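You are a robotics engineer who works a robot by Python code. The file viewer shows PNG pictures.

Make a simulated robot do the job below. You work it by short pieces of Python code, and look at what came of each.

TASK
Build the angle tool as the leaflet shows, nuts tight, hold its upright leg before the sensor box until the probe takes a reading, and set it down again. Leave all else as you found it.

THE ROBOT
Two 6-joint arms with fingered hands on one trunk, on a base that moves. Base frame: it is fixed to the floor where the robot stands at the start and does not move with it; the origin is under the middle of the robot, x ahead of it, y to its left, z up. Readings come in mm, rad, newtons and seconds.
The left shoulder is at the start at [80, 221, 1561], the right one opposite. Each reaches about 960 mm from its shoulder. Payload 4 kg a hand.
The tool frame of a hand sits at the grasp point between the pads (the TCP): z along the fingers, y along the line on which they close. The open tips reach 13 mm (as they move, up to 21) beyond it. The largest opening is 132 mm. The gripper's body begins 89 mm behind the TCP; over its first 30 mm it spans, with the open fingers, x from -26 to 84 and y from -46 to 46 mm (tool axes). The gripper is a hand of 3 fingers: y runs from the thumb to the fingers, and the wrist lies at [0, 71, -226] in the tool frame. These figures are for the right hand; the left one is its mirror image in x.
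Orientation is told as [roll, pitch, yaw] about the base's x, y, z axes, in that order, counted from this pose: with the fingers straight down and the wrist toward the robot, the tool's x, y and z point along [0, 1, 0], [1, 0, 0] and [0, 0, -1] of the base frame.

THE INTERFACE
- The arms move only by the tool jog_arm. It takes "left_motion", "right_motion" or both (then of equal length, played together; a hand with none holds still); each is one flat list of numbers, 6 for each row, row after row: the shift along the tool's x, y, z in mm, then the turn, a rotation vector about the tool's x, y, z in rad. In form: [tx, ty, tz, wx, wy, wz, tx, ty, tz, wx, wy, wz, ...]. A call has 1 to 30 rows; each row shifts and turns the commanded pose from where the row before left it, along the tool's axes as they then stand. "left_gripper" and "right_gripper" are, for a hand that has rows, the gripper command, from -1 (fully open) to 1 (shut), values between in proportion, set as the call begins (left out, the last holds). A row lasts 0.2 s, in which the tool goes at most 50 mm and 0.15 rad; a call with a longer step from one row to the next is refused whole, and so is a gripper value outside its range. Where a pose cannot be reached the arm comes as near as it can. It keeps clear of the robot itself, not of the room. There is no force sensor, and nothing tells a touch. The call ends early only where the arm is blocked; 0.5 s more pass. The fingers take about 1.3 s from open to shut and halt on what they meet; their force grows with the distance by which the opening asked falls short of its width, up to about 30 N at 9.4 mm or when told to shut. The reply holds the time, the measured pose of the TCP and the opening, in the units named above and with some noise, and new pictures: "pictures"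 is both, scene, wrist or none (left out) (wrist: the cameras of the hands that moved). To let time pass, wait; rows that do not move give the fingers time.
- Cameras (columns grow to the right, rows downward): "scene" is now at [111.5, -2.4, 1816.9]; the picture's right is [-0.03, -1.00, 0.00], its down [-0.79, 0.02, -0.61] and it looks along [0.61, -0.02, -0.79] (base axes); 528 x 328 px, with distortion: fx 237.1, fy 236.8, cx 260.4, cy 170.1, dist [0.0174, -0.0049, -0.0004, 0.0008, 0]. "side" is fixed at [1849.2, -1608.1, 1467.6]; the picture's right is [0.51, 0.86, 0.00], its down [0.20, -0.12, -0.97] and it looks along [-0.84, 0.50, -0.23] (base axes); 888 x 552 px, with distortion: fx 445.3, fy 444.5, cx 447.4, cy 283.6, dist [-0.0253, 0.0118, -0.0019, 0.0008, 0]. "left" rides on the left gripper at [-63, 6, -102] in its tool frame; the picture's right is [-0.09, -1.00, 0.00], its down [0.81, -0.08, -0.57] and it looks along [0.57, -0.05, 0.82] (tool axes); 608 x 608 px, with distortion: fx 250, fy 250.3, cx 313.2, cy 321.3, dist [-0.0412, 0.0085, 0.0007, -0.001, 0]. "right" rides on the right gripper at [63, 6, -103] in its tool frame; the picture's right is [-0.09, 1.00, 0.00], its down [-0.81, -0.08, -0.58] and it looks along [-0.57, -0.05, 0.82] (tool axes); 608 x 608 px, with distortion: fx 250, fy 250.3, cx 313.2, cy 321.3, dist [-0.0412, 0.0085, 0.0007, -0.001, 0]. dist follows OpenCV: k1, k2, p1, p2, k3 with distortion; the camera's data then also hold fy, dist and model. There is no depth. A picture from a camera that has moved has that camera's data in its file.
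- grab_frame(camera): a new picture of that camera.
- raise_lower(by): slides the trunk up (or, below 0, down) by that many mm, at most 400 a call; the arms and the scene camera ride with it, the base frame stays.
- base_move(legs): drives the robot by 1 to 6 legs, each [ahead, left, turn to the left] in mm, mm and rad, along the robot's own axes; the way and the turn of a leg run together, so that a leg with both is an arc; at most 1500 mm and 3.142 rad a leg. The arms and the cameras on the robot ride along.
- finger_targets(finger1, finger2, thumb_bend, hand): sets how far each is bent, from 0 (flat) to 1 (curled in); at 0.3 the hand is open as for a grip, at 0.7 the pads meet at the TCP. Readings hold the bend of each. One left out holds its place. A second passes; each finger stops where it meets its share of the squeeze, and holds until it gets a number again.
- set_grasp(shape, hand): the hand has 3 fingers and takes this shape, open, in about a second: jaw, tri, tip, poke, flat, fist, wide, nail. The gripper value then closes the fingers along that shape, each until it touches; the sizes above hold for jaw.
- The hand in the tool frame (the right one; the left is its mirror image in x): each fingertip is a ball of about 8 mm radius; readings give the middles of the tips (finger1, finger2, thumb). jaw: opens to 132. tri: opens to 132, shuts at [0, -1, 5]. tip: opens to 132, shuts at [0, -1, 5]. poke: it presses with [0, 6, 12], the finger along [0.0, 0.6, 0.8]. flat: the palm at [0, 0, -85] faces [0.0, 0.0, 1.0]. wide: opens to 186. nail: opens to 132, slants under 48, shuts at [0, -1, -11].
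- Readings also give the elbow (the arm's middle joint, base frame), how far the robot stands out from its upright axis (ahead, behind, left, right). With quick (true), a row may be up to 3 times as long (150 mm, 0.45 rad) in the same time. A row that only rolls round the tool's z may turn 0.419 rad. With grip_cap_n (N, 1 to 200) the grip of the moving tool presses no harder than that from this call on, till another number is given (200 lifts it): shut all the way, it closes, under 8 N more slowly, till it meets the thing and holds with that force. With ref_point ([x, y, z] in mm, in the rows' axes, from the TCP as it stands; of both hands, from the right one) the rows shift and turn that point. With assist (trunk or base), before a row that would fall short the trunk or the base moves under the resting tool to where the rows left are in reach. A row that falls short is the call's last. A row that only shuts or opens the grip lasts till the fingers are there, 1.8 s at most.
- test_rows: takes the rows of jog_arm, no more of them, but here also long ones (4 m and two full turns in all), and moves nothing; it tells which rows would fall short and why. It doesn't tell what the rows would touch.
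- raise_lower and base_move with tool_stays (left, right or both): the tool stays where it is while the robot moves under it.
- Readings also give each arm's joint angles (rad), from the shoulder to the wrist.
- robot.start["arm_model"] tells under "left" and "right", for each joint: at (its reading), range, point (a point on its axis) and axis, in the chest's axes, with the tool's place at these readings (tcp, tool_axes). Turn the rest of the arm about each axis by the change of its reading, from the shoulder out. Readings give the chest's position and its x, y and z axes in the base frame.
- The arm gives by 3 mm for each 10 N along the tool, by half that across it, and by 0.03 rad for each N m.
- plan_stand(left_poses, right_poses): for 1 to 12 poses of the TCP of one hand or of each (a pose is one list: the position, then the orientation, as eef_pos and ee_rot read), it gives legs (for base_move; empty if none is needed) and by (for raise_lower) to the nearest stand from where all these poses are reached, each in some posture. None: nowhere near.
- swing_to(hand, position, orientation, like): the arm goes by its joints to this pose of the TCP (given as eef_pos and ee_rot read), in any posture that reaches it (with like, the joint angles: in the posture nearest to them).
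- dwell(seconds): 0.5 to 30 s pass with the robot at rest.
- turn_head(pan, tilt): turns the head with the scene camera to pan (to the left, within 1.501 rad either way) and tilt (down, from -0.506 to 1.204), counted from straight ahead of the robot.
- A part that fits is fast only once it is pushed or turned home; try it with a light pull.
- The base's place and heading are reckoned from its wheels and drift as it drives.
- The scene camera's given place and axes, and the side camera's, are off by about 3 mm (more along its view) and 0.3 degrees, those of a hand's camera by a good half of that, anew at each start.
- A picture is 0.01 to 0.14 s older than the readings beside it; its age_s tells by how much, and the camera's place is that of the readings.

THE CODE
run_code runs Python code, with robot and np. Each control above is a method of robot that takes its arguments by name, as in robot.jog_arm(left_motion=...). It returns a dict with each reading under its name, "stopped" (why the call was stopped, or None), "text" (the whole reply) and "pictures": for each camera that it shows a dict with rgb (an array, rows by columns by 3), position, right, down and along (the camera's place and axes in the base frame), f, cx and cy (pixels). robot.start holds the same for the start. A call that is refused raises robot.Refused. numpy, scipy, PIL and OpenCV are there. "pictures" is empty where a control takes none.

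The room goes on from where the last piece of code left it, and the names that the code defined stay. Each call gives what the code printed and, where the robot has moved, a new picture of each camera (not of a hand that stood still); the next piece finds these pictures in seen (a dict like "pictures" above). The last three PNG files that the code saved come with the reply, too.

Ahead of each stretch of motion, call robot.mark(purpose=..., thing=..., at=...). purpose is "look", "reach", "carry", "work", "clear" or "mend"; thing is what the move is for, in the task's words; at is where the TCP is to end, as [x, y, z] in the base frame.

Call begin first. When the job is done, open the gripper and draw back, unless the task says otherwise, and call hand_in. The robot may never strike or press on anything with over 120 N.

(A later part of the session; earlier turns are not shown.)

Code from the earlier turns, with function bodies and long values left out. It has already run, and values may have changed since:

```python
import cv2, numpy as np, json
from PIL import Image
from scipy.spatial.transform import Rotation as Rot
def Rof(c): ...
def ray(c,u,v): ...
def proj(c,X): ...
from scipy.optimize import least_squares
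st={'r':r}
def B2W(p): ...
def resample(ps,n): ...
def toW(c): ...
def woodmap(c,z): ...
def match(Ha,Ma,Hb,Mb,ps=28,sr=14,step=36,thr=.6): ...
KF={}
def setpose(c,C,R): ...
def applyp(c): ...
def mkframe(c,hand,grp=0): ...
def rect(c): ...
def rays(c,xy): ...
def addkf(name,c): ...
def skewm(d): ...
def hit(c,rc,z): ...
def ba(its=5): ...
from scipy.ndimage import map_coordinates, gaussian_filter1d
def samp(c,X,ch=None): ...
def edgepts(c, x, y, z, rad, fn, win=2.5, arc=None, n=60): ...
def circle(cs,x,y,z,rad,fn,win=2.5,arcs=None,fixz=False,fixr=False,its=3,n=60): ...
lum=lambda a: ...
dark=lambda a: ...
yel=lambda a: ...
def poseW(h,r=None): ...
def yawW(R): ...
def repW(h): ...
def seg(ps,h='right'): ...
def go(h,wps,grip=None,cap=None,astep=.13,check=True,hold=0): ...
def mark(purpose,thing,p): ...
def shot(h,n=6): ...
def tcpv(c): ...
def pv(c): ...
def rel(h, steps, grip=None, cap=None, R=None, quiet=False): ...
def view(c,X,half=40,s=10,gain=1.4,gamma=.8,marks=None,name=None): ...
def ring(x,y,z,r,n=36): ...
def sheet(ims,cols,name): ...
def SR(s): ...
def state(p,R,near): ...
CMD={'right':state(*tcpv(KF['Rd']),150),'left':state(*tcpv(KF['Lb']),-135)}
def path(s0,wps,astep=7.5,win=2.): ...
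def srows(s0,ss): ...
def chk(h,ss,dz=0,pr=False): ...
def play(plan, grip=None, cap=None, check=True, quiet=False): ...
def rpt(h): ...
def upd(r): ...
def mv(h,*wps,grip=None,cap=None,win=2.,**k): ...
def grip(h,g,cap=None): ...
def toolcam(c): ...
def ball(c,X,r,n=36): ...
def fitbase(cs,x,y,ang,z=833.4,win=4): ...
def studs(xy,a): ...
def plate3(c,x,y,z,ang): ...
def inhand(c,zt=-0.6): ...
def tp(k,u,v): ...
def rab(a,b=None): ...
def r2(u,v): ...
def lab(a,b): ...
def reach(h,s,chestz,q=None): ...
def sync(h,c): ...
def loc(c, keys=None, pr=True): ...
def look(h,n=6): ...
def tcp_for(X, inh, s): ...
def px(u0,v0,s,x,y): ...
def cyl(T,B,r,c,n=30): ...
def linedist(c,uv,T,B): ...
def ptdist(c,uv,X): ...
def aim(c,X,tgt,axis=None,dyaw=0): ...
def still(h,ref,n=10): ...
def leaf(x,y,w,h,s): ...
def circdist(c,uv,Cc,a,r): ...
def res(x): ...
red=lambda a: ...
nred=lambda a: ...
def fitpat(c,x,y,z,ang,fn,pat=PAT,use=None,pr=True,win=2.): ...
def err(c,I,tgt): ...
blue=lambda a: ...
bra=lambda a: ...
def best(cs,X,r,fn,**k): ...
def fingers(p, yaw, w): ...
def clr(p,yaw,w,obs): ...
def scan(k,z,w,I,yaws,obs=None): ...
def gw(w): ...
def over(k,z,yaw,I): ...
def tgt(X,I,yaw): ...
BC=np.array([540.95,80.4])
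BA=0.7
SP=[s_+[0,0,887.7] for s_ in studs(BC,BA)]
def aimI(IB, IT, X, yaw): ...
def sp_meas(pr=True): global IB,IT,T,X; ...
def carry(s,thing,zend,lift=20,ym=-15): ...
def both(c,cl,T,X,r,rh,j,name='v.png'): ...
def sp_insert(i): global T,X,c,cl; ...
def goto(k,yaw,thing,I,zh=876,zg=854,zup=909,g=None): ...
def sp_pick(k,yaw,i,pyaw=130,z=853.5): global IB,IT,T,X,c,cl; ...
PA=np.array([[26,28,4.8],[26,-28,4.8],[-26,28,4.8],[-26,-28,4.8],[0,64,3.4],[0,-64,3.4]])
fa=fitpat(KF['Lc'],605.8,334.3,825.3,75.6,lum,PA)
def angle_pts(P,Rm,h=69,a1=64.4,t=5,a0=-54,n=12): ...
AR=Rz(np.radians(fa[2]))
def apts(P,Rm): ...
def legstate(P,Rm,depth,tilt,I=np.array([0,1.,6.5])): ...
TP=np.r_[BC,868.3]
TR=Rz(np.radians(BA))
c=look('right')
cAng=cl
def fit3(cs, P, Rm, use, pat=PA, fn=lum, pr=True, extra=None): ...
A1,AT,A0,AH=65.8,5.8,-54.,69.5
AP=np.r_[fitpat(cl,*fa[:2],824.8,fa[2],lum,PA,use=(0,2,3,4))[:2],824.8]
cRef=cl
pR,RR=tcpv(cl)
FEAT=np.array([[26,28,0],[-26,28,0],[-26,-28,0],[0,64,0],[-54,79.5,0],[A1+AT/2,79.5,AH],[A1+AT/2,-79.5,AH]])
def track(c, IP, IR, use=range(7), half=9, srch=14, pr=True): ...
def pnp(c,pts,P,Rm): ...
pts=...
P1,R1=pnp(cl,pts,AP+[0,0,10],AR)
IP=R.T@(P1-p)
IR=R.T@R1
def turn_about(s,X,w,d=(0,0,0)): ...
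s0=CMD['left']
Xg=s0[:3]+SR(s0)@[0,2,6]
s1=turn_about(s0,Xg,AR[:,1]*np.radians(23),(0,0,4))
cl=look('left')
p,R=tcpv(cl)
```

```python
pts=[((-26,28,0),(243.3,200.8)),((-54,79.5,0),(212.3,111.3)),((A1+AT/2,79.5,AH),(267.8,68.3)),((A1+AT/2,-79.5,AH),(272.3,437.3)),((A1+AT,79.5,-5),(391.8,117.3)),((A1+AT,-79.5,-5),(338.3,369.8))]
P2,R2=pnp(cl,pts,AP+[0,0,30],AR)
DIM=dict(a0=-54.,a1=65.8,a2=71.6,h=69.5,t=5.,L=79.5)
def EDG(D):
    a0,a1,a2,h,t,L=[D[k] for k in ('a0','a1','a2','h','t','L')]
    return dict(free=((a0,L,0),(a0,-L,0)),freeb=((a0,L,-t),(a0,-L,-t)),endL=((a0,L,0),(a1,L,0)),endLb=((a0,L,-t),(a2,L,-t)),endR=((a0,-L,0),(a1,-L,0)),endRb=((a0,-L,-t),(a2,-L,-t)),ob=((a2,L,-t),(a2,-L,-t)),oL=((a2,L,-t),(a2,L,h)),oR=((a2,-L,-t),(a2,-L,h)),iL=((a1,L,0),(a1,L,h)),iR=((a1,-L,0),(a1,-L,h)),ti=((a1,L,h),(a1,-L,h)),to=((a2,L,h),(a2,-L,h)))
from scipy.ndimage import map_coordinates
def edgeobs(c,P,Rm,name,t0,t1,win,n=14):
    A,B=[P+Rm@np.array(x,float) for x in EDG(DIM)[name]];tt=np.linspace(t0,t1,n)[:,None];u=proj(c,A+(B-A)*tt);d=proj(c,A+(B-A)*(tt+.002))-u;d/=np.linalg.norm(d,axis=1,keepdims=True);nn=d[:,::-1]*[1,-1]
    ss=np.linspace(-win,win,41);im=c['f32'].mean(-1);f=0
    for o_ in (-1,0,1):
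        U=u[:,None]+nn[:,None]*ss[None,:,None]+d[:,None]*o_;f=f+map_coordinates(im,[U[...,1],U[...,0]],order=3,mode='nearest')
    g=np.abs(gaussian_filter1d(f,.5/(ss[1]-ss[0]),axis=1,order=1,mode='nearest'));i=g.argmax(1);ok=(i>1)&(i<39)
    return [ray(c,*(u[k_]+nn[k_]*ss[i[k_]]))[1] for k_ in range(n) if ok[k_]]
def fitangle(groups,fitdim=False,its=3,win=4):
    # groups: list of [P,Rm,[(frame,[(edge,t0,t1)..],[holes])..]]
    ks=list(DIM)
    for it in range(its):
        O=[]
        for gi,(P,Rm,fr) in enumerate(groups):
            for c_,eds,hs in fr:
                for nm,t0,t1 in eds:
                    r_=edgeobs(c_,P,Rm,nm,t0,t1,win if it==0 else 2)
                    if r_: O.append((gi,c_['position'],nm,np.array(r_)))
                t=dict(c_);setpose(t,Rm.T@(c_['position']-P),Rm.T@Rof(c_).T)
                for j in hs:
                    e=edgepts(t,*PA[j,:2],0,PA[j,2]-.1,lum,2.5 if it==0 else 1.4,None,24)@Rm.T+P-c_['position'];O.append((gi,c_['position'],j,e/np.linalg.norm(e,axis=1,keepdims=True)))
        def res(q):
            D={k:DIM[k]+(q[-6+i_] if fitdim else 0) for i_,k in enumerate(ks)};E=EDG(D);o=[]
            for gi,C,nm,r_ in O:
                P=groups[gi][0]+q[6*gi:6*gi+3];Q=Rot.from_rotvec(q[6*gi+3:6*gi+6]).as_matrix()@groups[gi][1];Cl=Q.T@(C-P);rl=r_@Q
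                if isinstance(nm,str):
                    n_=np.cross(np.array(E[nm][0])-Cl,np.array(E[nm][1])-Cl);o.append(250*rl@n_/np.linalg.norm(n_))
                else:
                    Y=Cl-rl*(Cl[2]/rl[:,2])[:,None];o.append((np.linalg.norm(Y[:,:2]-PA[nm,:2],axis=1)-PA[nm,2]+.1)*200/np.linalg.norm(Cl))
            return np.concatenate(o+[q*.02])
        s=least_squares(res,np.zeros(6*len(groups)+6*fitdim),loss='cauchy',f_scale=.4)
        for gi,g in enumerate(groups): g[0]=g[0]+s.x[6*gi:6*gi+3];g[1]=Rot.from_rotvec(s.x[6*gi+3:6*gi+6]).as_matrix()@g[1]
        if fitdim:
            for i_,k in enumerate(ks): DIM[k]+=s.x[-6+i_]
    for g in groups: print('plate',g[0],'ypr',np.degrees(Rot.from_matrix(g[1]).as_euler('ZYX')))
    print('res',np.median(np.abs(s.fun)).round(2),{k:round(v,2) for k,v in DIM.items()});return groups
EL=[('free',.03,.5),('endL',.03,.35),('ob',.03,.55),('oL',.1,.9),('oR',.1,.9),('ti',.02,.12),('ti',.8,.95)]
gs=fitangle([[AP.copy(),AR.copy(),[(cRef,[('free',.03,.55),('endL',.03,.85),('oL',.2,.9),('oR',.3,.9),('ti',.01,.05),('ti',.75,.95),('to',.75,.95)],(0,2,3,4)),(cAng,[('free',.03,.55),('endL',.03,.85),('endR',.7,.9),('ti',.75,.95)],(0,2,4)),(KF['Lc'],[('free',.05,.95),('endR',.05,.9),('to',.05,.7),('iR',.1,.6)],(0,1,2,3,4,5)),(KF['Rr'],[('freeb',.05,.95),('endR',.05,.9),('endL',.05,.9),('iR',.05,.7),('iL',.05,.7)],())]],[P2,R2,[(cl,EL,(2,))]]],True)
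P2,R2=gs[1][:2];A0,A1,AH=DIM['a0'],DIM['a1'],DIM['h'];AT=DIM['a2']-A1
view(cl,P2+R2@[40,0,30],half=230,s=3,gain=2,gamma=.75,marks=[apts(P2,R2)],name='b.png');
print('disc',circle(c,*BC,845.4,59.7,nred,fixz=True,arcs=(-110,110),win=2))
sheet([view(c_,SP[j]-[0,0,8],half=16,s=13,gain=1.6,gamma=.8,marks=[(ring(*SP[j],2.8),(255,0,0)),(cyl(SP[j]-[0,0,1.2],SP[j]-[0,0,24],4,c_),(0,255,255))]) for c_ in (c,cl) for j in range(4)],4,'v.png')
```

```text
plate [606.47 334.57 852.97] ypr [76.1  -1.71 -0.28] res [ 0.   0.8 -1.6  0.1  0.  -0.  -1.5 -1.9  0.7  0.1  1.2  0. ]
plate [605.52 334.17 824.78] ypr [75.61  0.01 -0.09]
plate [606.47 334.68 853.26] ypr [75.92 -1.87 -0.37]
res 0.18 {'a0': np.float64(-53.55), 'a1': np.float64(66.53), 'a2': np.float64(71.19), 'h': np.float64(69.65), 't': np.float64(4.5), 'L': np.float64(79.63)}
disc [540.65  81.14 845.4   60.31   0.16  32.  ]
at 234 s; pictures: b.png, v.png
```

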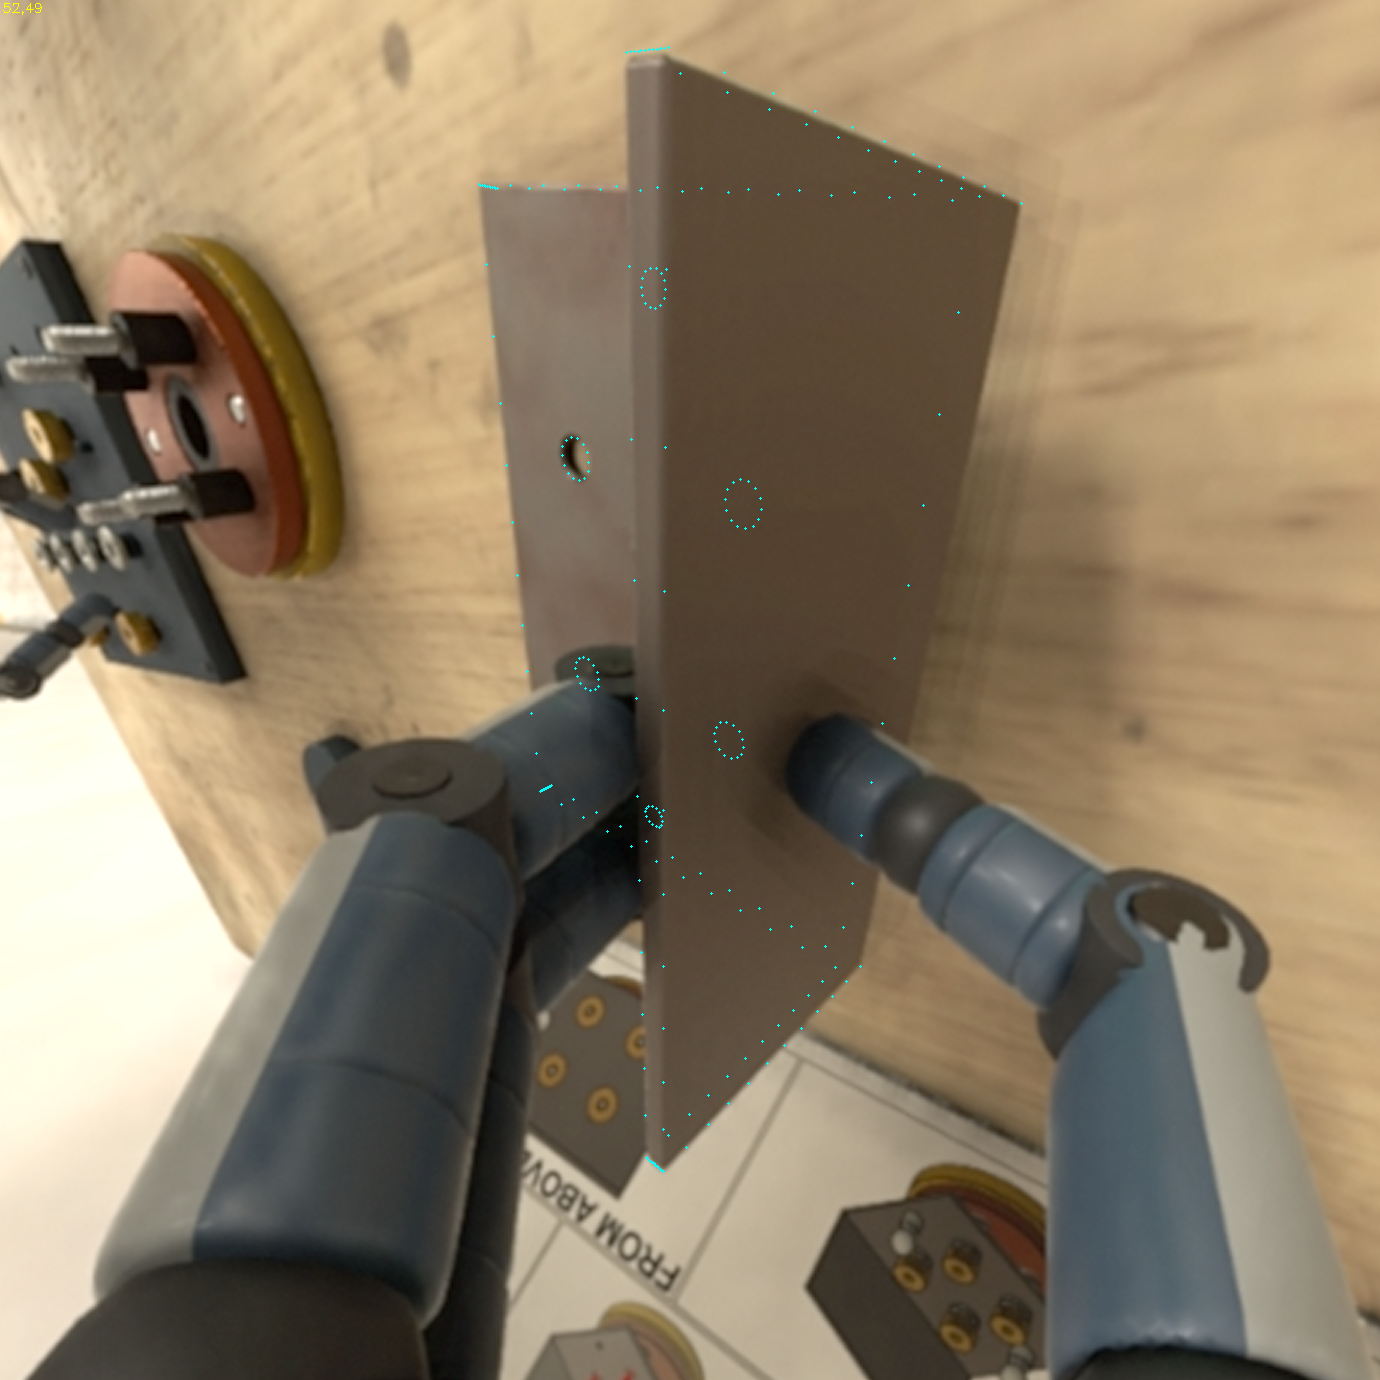

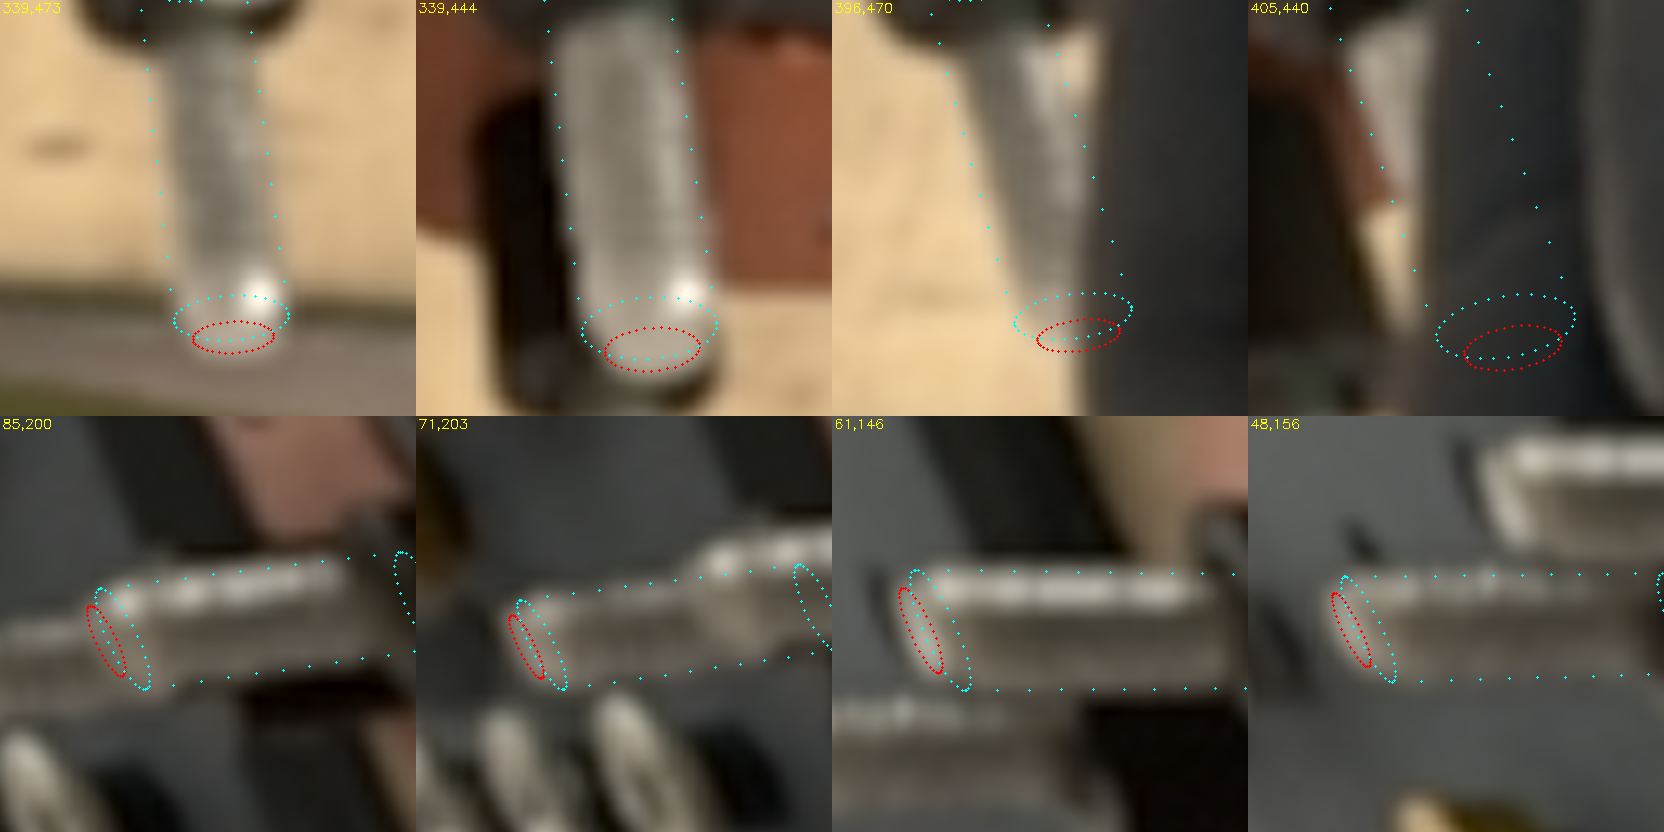

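```python
sync('left',cl);p,R=tcpv(cl);IP=R.T@(P2-p);IR=R.T@R2
def hand4(P,Rm,near):
    R=Rm@IR.T;return state(np.array(P)-R@IP,R,near)
def platepath(wps,**k):
    y0=np.degrees(Rot.from_matrix(SR(CMD['left'])@IR).as_euler('ZYX'));P0=CMD['left'][:3]+SR(CMD['left'])@IP
    out=[];near=CMD['left'][3]
    for s in path(np.r_[P0,y0],wps,**k):
        h_=hand4(s[:3],Rot.from_euler('ZYX',s[3:],degrees=True).as_matrix(),near);near=h_[3];out.append(h_)
    return out
pl=platepath([dict(p=[598,315,900,70,0,0],v=22),dict(p=[560,170,908,26,0,0],v=30,a=6),dict(p=[*BC,904,BA,0,0],v=24,a=5),dict(z=897,v=5)])
print(len(pl),chk('left',pl,pr=True))
play({'left':pl})
cl=look('left');c=still('right',c);p,R=tcpv(cl)
gs=fitangle([[p+R@IP,R@IR,[(cl,EL,(2,))]]]);P2,R2=gs[0][:2]
sheet([view(cl,P2+R2@[20,10,20],half=205,s=2,gain=2,gamma=.75,marks=[apts(P2,R2)]+[(ring(*SP[j],4),(255,0,0)) for j in range(4)]),view(c,P2+[0,-30,-15],half=102,s=4,gain=2,gamma=.75,marks=[apts(P2,R2)]+[(ring(*SP[j],4),(255,0,0)) for j in range(4)])],2,'b.png')
```

```text
[ 622.93  402.14  902.44 -102.4   -33.95    8.31] [ 0.48  0.48  1.04 -0.07 -1.46 -2.3 ] 0.0
[ 622.73  396.06  915.75 -103.74  -34.25    9.51] [ 0.47  0.48  1.08 -0.06 -1.51 -2.32] 0.0
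[ 622.66  386.66  932.38 -105.78  -34.5    11.3 ] [ 0.45  0.48  1.13 -0.05 -1.56 -2.36] 0.0
[ 623.48  371.48  941.61 -109.14  -34.08   13.78] [ 0.42  0.47  1.16 -0.05 -1.59 -2.4 ] 0.0
[ 624.98  350.42  943.71 -113.87  -32.87   16.84] [ 0.37  0.47  1.18 -0.04 -1.6  -2.45] 0.0
[ 626.26  327.91  944.74 -118.95  -31.27   19.86] [ 0.32  0.46  1.19 -0.04 -1.61 -2.5 ] 0.0
[ 627.15  304.81  945.78 -124.23  -29.35   22.74] [ 0.27  0.46  1.2  -0.04 -1.61 -2.54] 0.0
[ 627.57  281.16  946.81 -129.72  -27.11   25.43] [ 0.21  0.45  1.21 -0.04 -1.61 -2.59] 0.0
[ 627.49  257.    947.85 -135.45  -24.53   27.92] [ 0.16  0.45  1.22 -0.03 -1.61 -2.63] 0.0
[ 626.84  232.38  948.88 -141.45  -21.62   30.15] [ 0.1   0.45  1.22 -0.03 -1.62 -2.67] 0.0
[ 625.73  207.9   949.6  -147.51  -18.49   32.05] [ 0.04  0.45  1.22 -0.03 -1.62 -2.71] 0.0
[ 624.44  184.56  949.49 -153.29  -15.36   33.53] [-0.01  0.46  1.21 -0.03 -1.61 -2.75] 0.0
[ 622.95  162.05  948.76 -158.87  -12.23   34.66] [-0.06  0.46  1.2  -0.03 -1.61 -2.78] 0.0
[ 620.99  139.43  948.01 -164.57   -8.95   35.53] [-0.12  0.47  1.19 -0.02 -1.6  -2.81] 0.0
[ 618.55  116.7   947.26 -170.38   -5.55   36.13] [-0.17  0.48  1.17 -0.02 -1.59 -2.84] 0.0
[ 615.82   95.39  946.25 -175.86   -2.3    36.44] [-0.22  0.49  1.15 -0.02 -1.58 -2.86] 0.0
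[ 614.14   83.71  943.55 -178.88   -0.5    36.5 ] [-0.25  0.49  1.13 -0.02 -1.57 -2.88] 0.0
[ 613.88   81.92  940.36 -179.34   -0.23   36.5 ] [-0.25  0.5   1.12 -0.02 -1.56 -2.88] 0.0
[ 613.88   81.92  939.12 -179.34   -0.23   36.5 ] [-0.25  0.5   1.12 -0.02 -1.56 -2.88] 0.0
19 0.02392218753686531
left t 238.5 cmd [ 613.88   81.92  939.12 -179.34   -0.23   36.5 ] read-cmd [-1.36 -3.35  3.48 -0.34 -0.19  0.06] w 3.3 tips [[-12.3, 7.7, 4.8], [11.6, 7.0, 5.2], [0.2, -9.4, 2.8]]
loc n 198 err [0.04 0.17] sd [0.16 0.3  0.14 1.35 0.78 0.35]
vis left [612.63  77.73 942.22] [   0.21  -36.54 -179.92] d [-1.13 -2.26 -1.1  -0.45  1.35  1.1 ]
plate [540.54  76.94 899.62] ypr [0.11 0.21 0.24]
res 0.12 {'a0': np.float64(-53.55), 'a1': np.float64(66.53), 'a2': np.float64(71.19), 'h': np.float64(69.65), 't': np.float64(4.5), 'L': np.float64(79.63)}
at 239 s; pictures: scene, left, side, b.png
```

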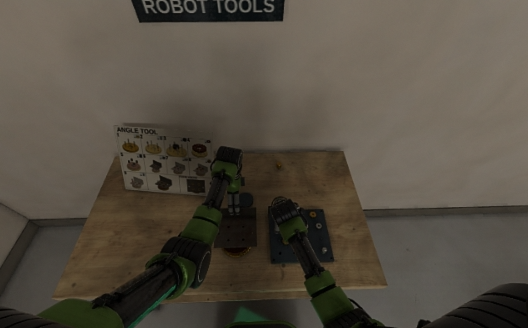

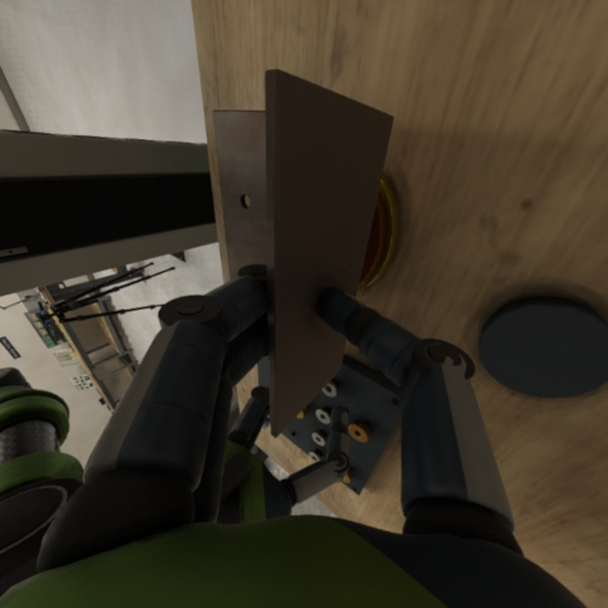

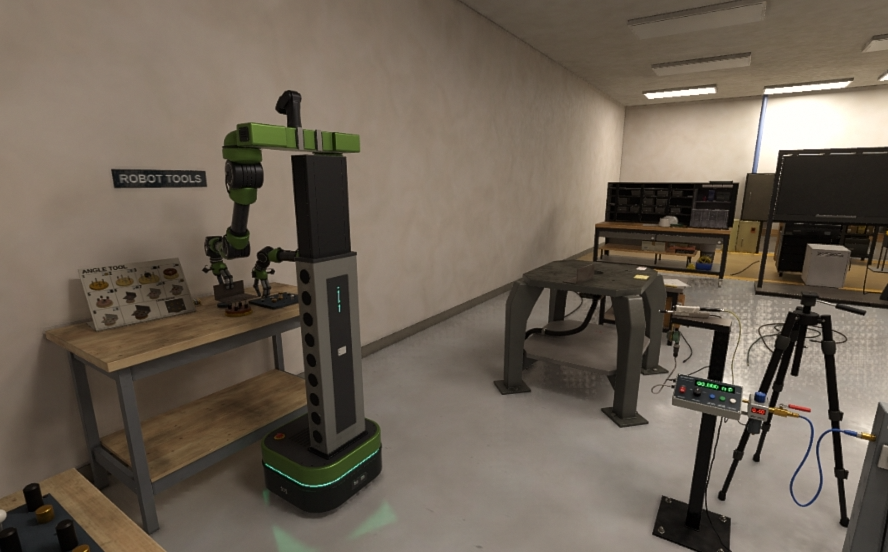

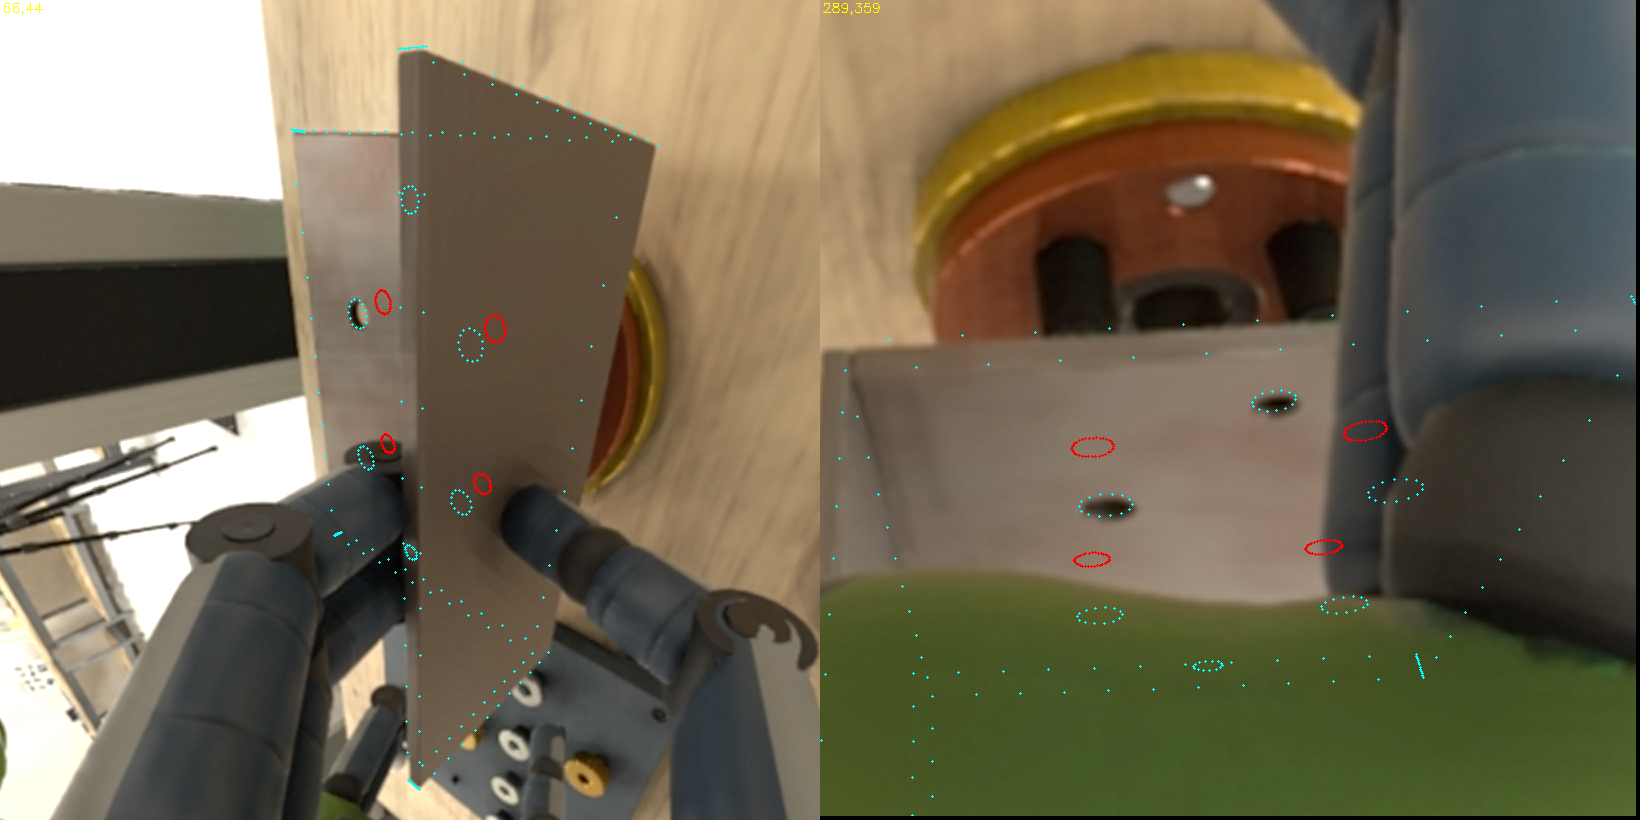

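```python
ER=[('endRb',.55,.85)]
def platefit():
    global P2,R2,IP,IR
    p,R=tcpv(cl);gs=fitangle([[p+R@IP,R@IR,[(cl,EL,(2,)),(c,ER,(1,5))]]]);P2,R2=gs[0][:2];IP=R.T@(P2-p);IR=R.T@R2
def plateview():
    sheet([view(cl,P2+R2@[-20,30,0],half=50,s=8,gain=2,gamma=.75,marks=[apts(P2,R2)]+[(ring(*SP[j],2.8),(255,0,0)) for j in range(4)]),view(c,P2+[0,-30,-8],half=80,s=5,gain=2,gamma=.75,marks=[apts(P2,R2)]+[(ring(*SP[j],2.8),(255,0,0)) for j in range(4)])],2,'b.png')
platefit();sync('left',cl)
play({'left':platepath([dict(p=[*BC,893.6,BA,0,0],v=2.5)])})
cl=look('left');c=still('right',c);platefit();plateview()
```

```text
plate [540.63  76.91 900.07] ypr [0.   0.23 0.07]
res 0.2 {'a0': np.float64(-53.55), 'a1': np.float64(66.53), 'a2': np.float64(71.19), 'h': np.float64(69.65), 't': np.float64(4.5), 'L': np.float64(79.63)}
left t 239.8 cmd [ 612.76   82.15  936.04 -178.88   -0.9    36.3 ] read-cmd [-1.72  1.88  3.06 -0.1   0.07  0.08] w 3.2 tips [[-12.3, 7.7, 4.8], [11.6, 7.0, 5.2], [0.2, -9.4, 2.8]]
loc n 226 err [0.04 0.2 ] sd [0.15 0.31 0.14 1.41 0.76 0.35]
vis left [611.86  82.94 937.39] [   0.15  -36.28 -179.34] d [-0.39 -0.81 -1.82  0.37  0.66 -0.02]
plate [540.33  81.59 894.44] ypr [ 0.51 -0.13  0.27]
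res 0.22 {'a0': np.float64(-53.55), 'a1': np.float64(66.53), 'a2': np.float64(71.19), 'h': np.float64(69.65), 't': np.float64(4.5), 'L': np.float64(79.63)}
at 240 s; pictures: scene, left, side, b.png
```

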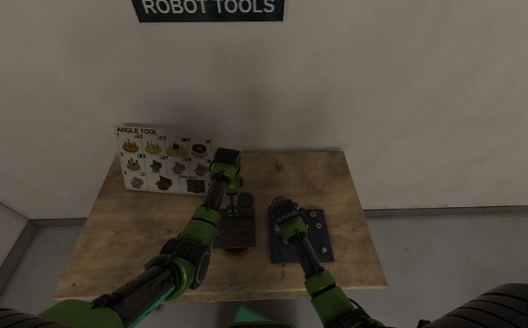

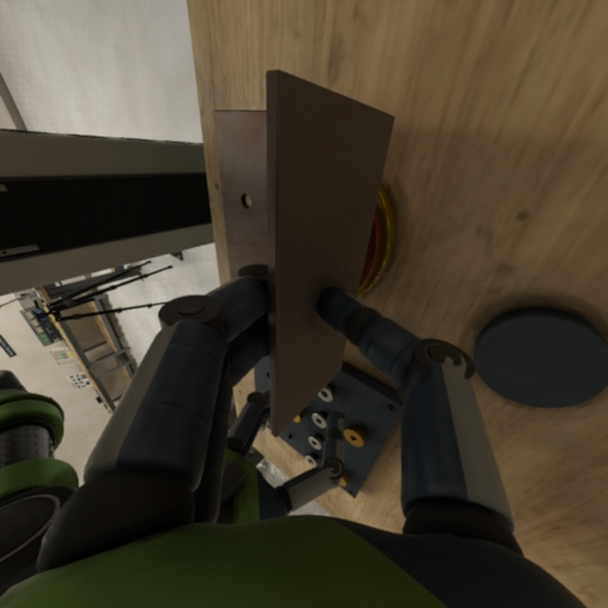

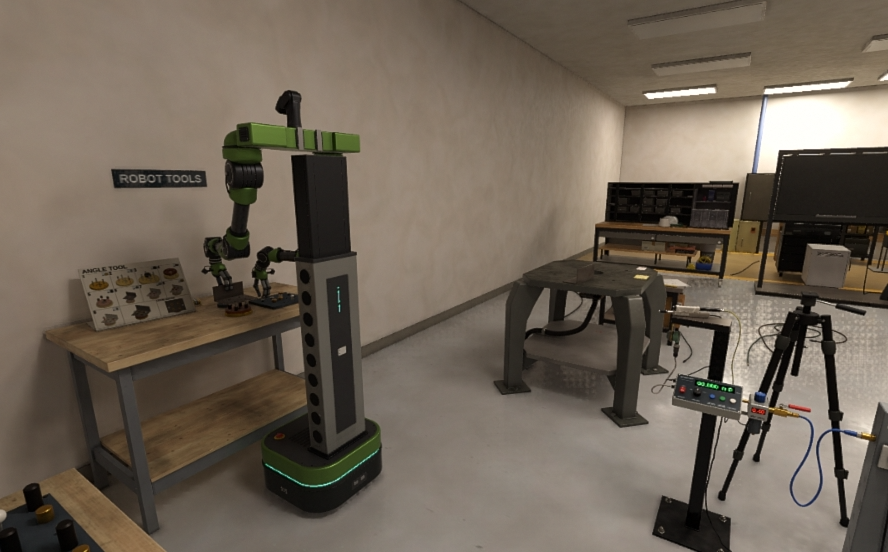

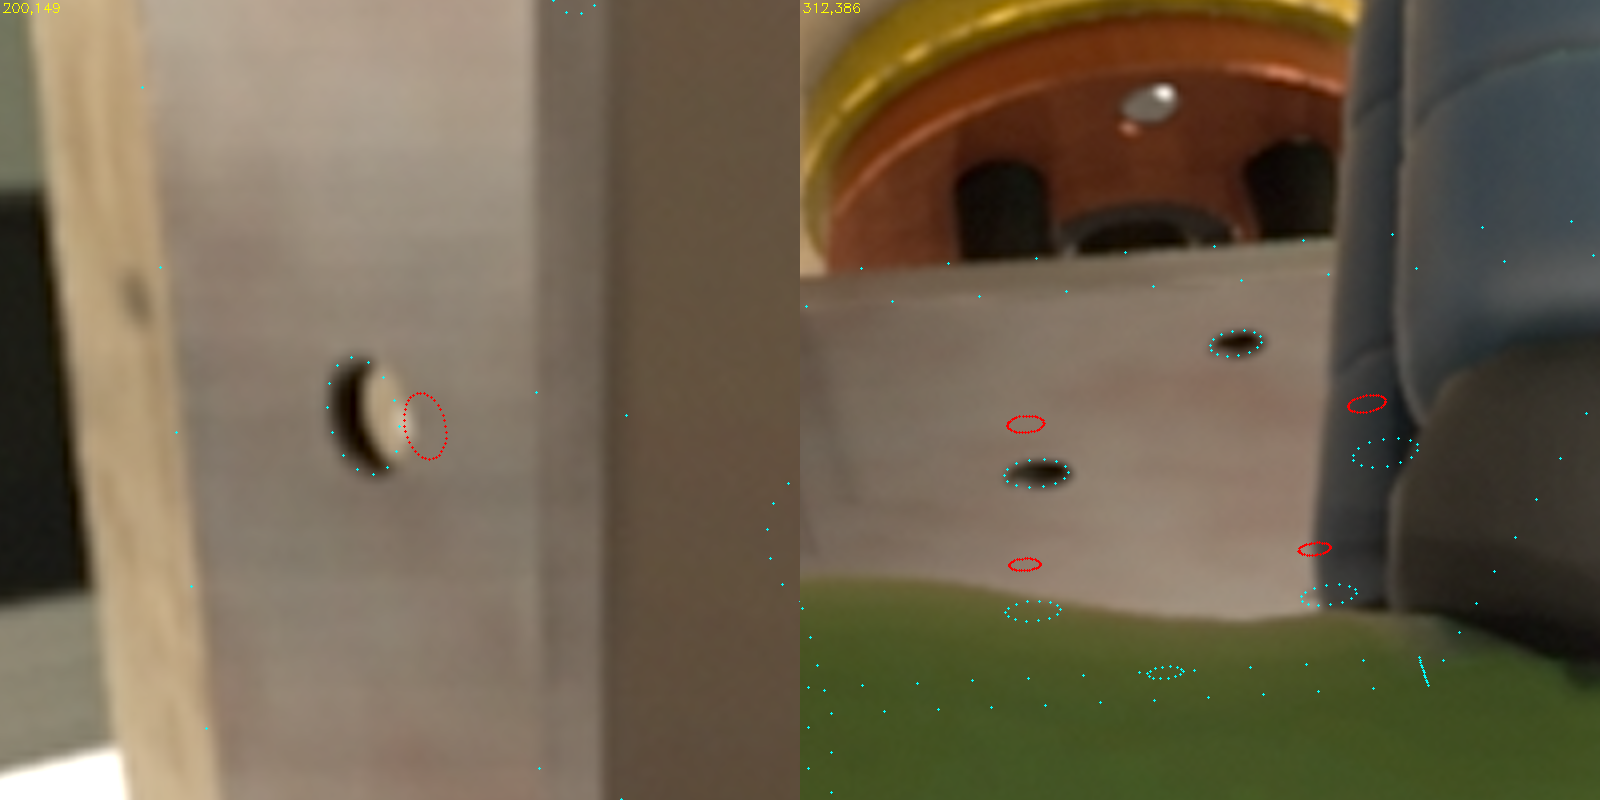

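```python
sync('left',cl)
play({'left':platepath([dict(p=[BC[0]+.2,BC[1]-.2,893.2,BA,0,0],v=1.2),dict(z=884,v=2.2)])})
cl=look('left');c=still('right',c);platefit();plateview()
```

```text
left t 241.6 cmd [ 612.78   81.98  926.78 -178.84   -1.08   36.4 ] read-cmd [-0.41  1.56  0.12  0.4  -0.35 -0.04] w 3.0 tips [[-12.3, 7.7, 4.8], [11.6, 7.0, 5.2], [0.2, -9.4, 2.8]]
loc n 184 err [0.04 0.18] sd [0.14 0.29 0.14 1.4  0.74 0.38]
vis left [613.03  81.86 926.43] [   0.5   -36.47 -179.09] d [-0.37 -1.43 -1.69  0.96  1.14 -0.31]
plate [541.35  80.17 884.1 ] ypr [0.72 0.32 0.09]
res 0.35 {'a0': np.float64(-53.55), 'a1': np.float64(66.53), 'a2': np.float64(71.19), 'h': np.float64(69.65), 't': np.float64(4.5), 'L': np.float64(79.63)}
at 242 s; pictures: scene, left, side, b.png
```

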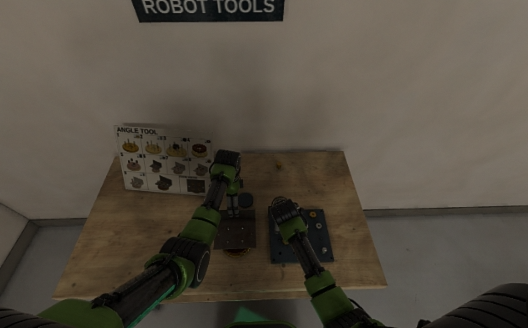

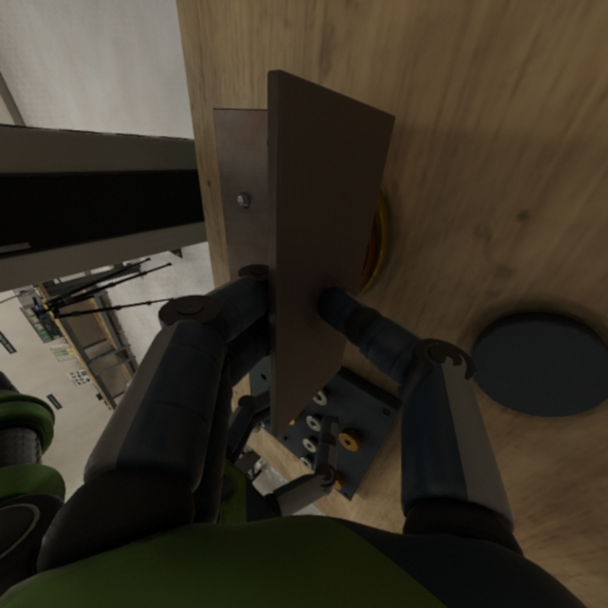

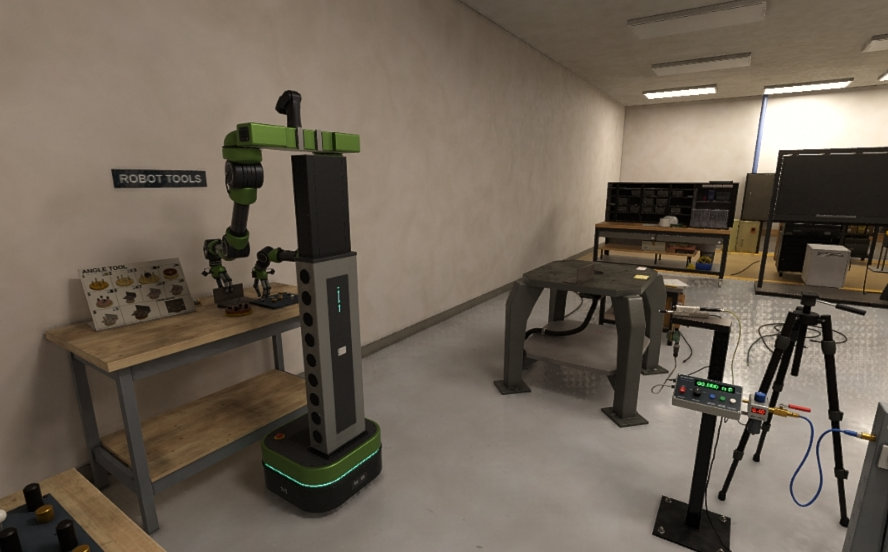

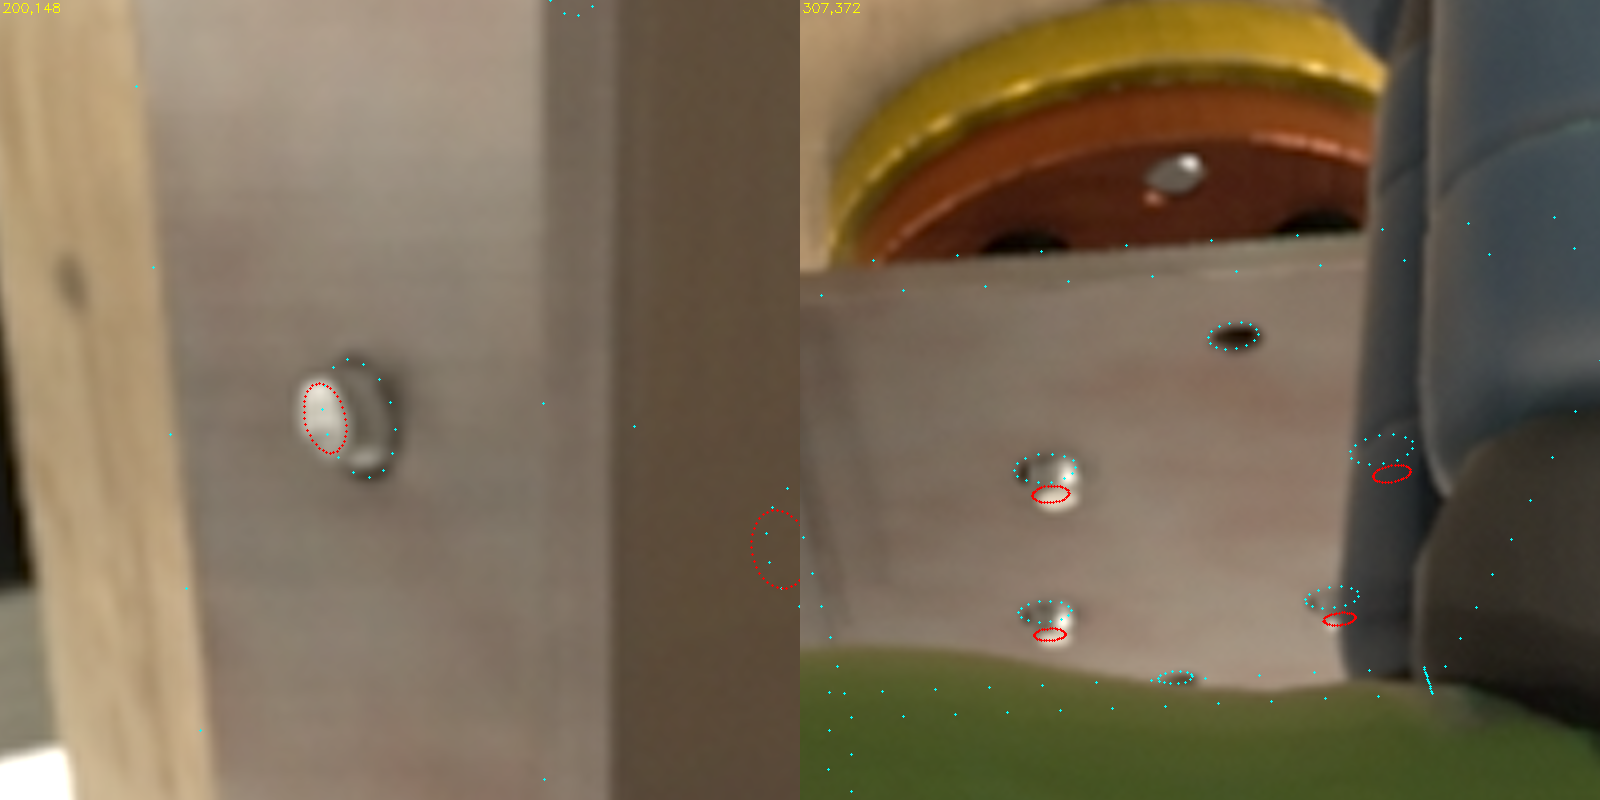

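```python
mv('left',dict(d=[-.4,0,-15.5],v=5))
cl=look('left');c=still('right',c)
EL2=[('free',.03,.5),('endL',.03,.35),('ob',.03,.55),('oL',.1,.9),('oR',.1,.9),('ti',.02,.12),('ti',.8,.95)]
p,R=tcpv(cl);gs=fitangle([[p+R@IP,R@IR,[(cl,EL,()),(c,ER,(5,))]]]);P2,R2=gs[0][:2]
if P2[2]<870:
    mark('clear','angle plate',[620,81,990]);grip('left',gw(30))
    cl=look('left');c=still('right',c);gs=fitangle([[P2,R2,[(cl,EL,()),(c,ER,(5,))]]]);P2,R2=gs[0][:2]
plateview()
```

```text
left t 243.0 cmd [ 612.38   81.98  911.28 -178.84   -1.08   36.4 ] read-cmd [ 0.83 -0.26  2.12  0.4  -0.35 -0.04] w 3.5 tips [[-12.3, 7.7, 4.8], [11.6, 7.0, 5.2], [0.2, -9.4, 2.8]]
loc n 173 err [0.04 0.15] sd [0.13 0.27 0.15 1.43 0.74 0.38]
vis left [613.03  81.98 912.93] [   0.53  -36.54 -179.06] d [-0.29 -1.59 -1.58  0.45  2.36  0.83]
plate [540.67  79.94 872.66] ypr [ 0.85  1.83 -0.09]
res 0.18 {'a0': np.float64(-53.55), 'a1': np.float64(66.53), 'a2': np.float64(71.19), 'h': np.float64(69.65), 't': np.float64(4.5), 'L': np.float64(79.63)}
at 243 s; pictures: scene, left, side, b.png
```

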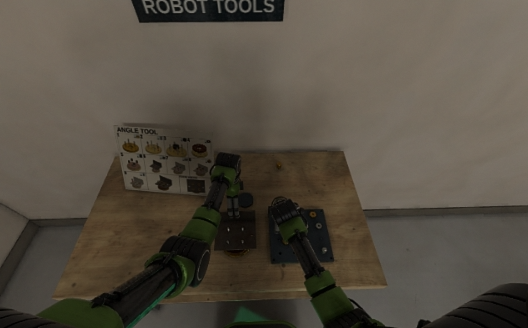

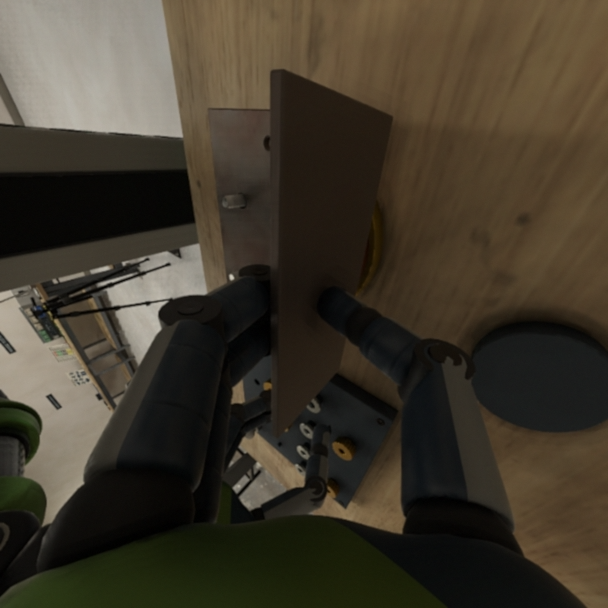

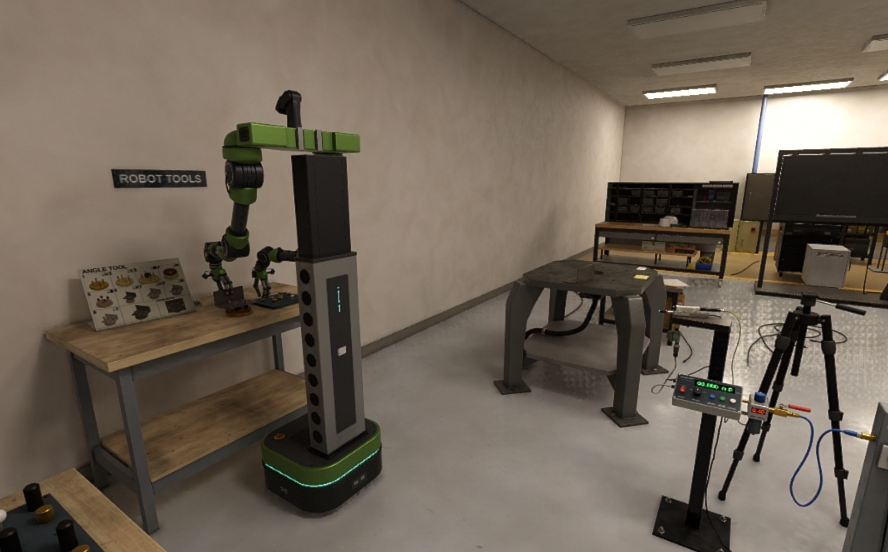

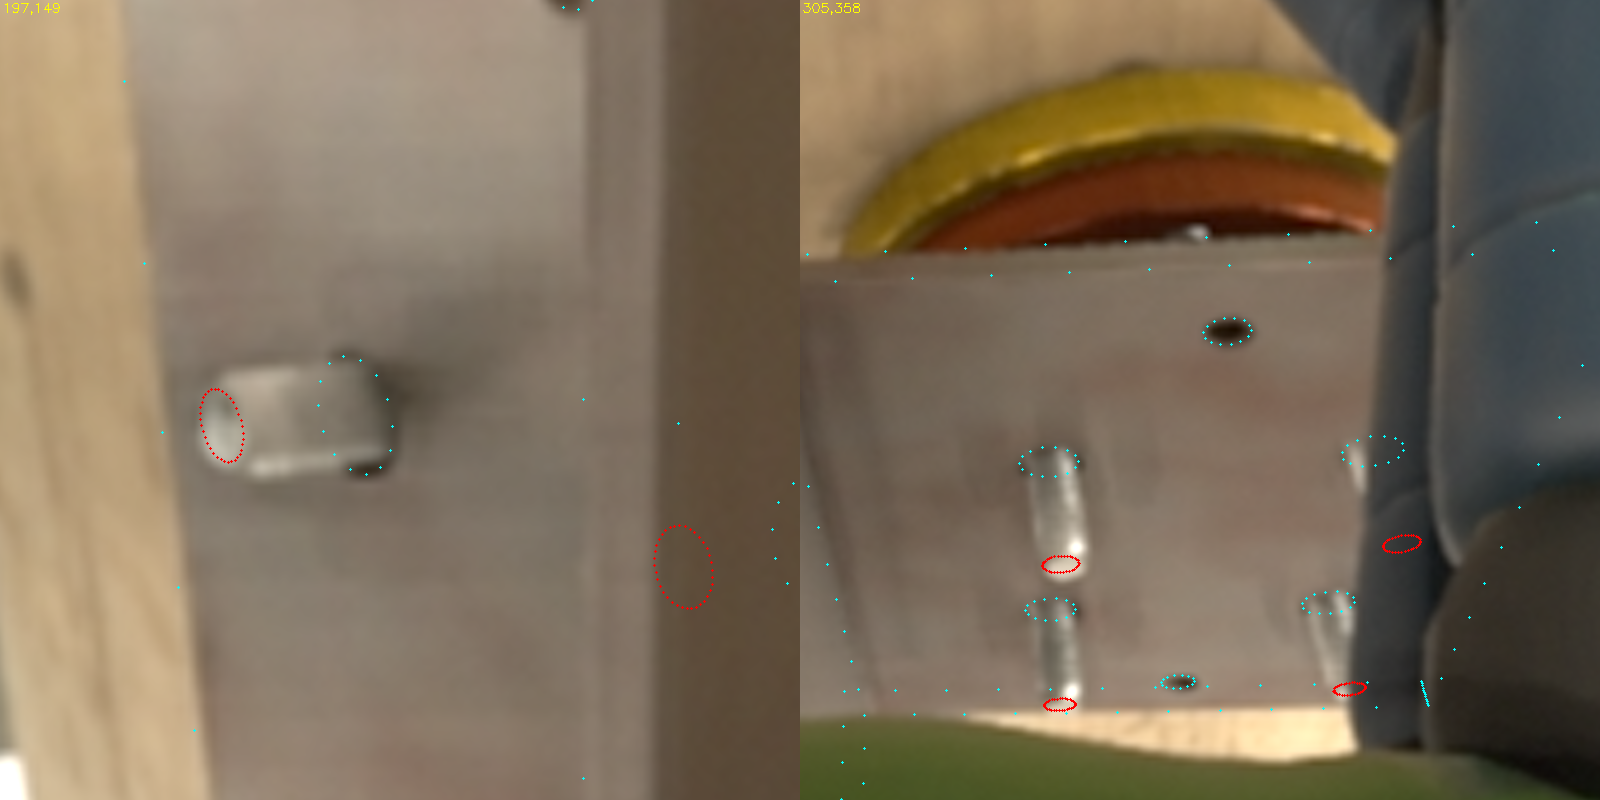

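```python
mark('carry','angle plate',[611,82,909])
mv('left',dict(d=[-1.3,0.2,-1.8],v=1))
cl=look('left');c=still('right',c)
gs=fitangle([[P2,R2,[(cl,EL,()),(c,ER,(5,))]]],win=8);P2,R2=gs[0][:2]
plateview()
```

```text
left t 244.1 cmd [ 611.08   82.18  909.48 -178.84   -1.08   36.4 ] read-cmd [ 2.59 -0.03  2.12  0.48 -0.4   0.13] w 4.2 tips [[-11.7, 6.1, 5.6], [11.6, 7.0, 5.2], [0.2, -9.4, 2.8]]
loc n 176 err [0.05 0.17] sd [0.13 0.28 0.15 1.49 0.76 0.39]
vis left [613.56  81.84 911.64] [   0.51  -36.61 -179.04] d [-0.6  -0.55 -1.92  0.12  0.89  0.52]
plate [540.35  80.02 873.72] ypr [ 0.67  3.54 -0.06]
res 0.17 {'a0': np.float64(-53.55), 'a1': np.float64(66.53), 'a2': np.float64(71.19), 'h': np.float64(69.65), 't': np.float64(4.5), 'L': np.float64(79.63)}
at 244 s; pictures: scene, side, b.png
```

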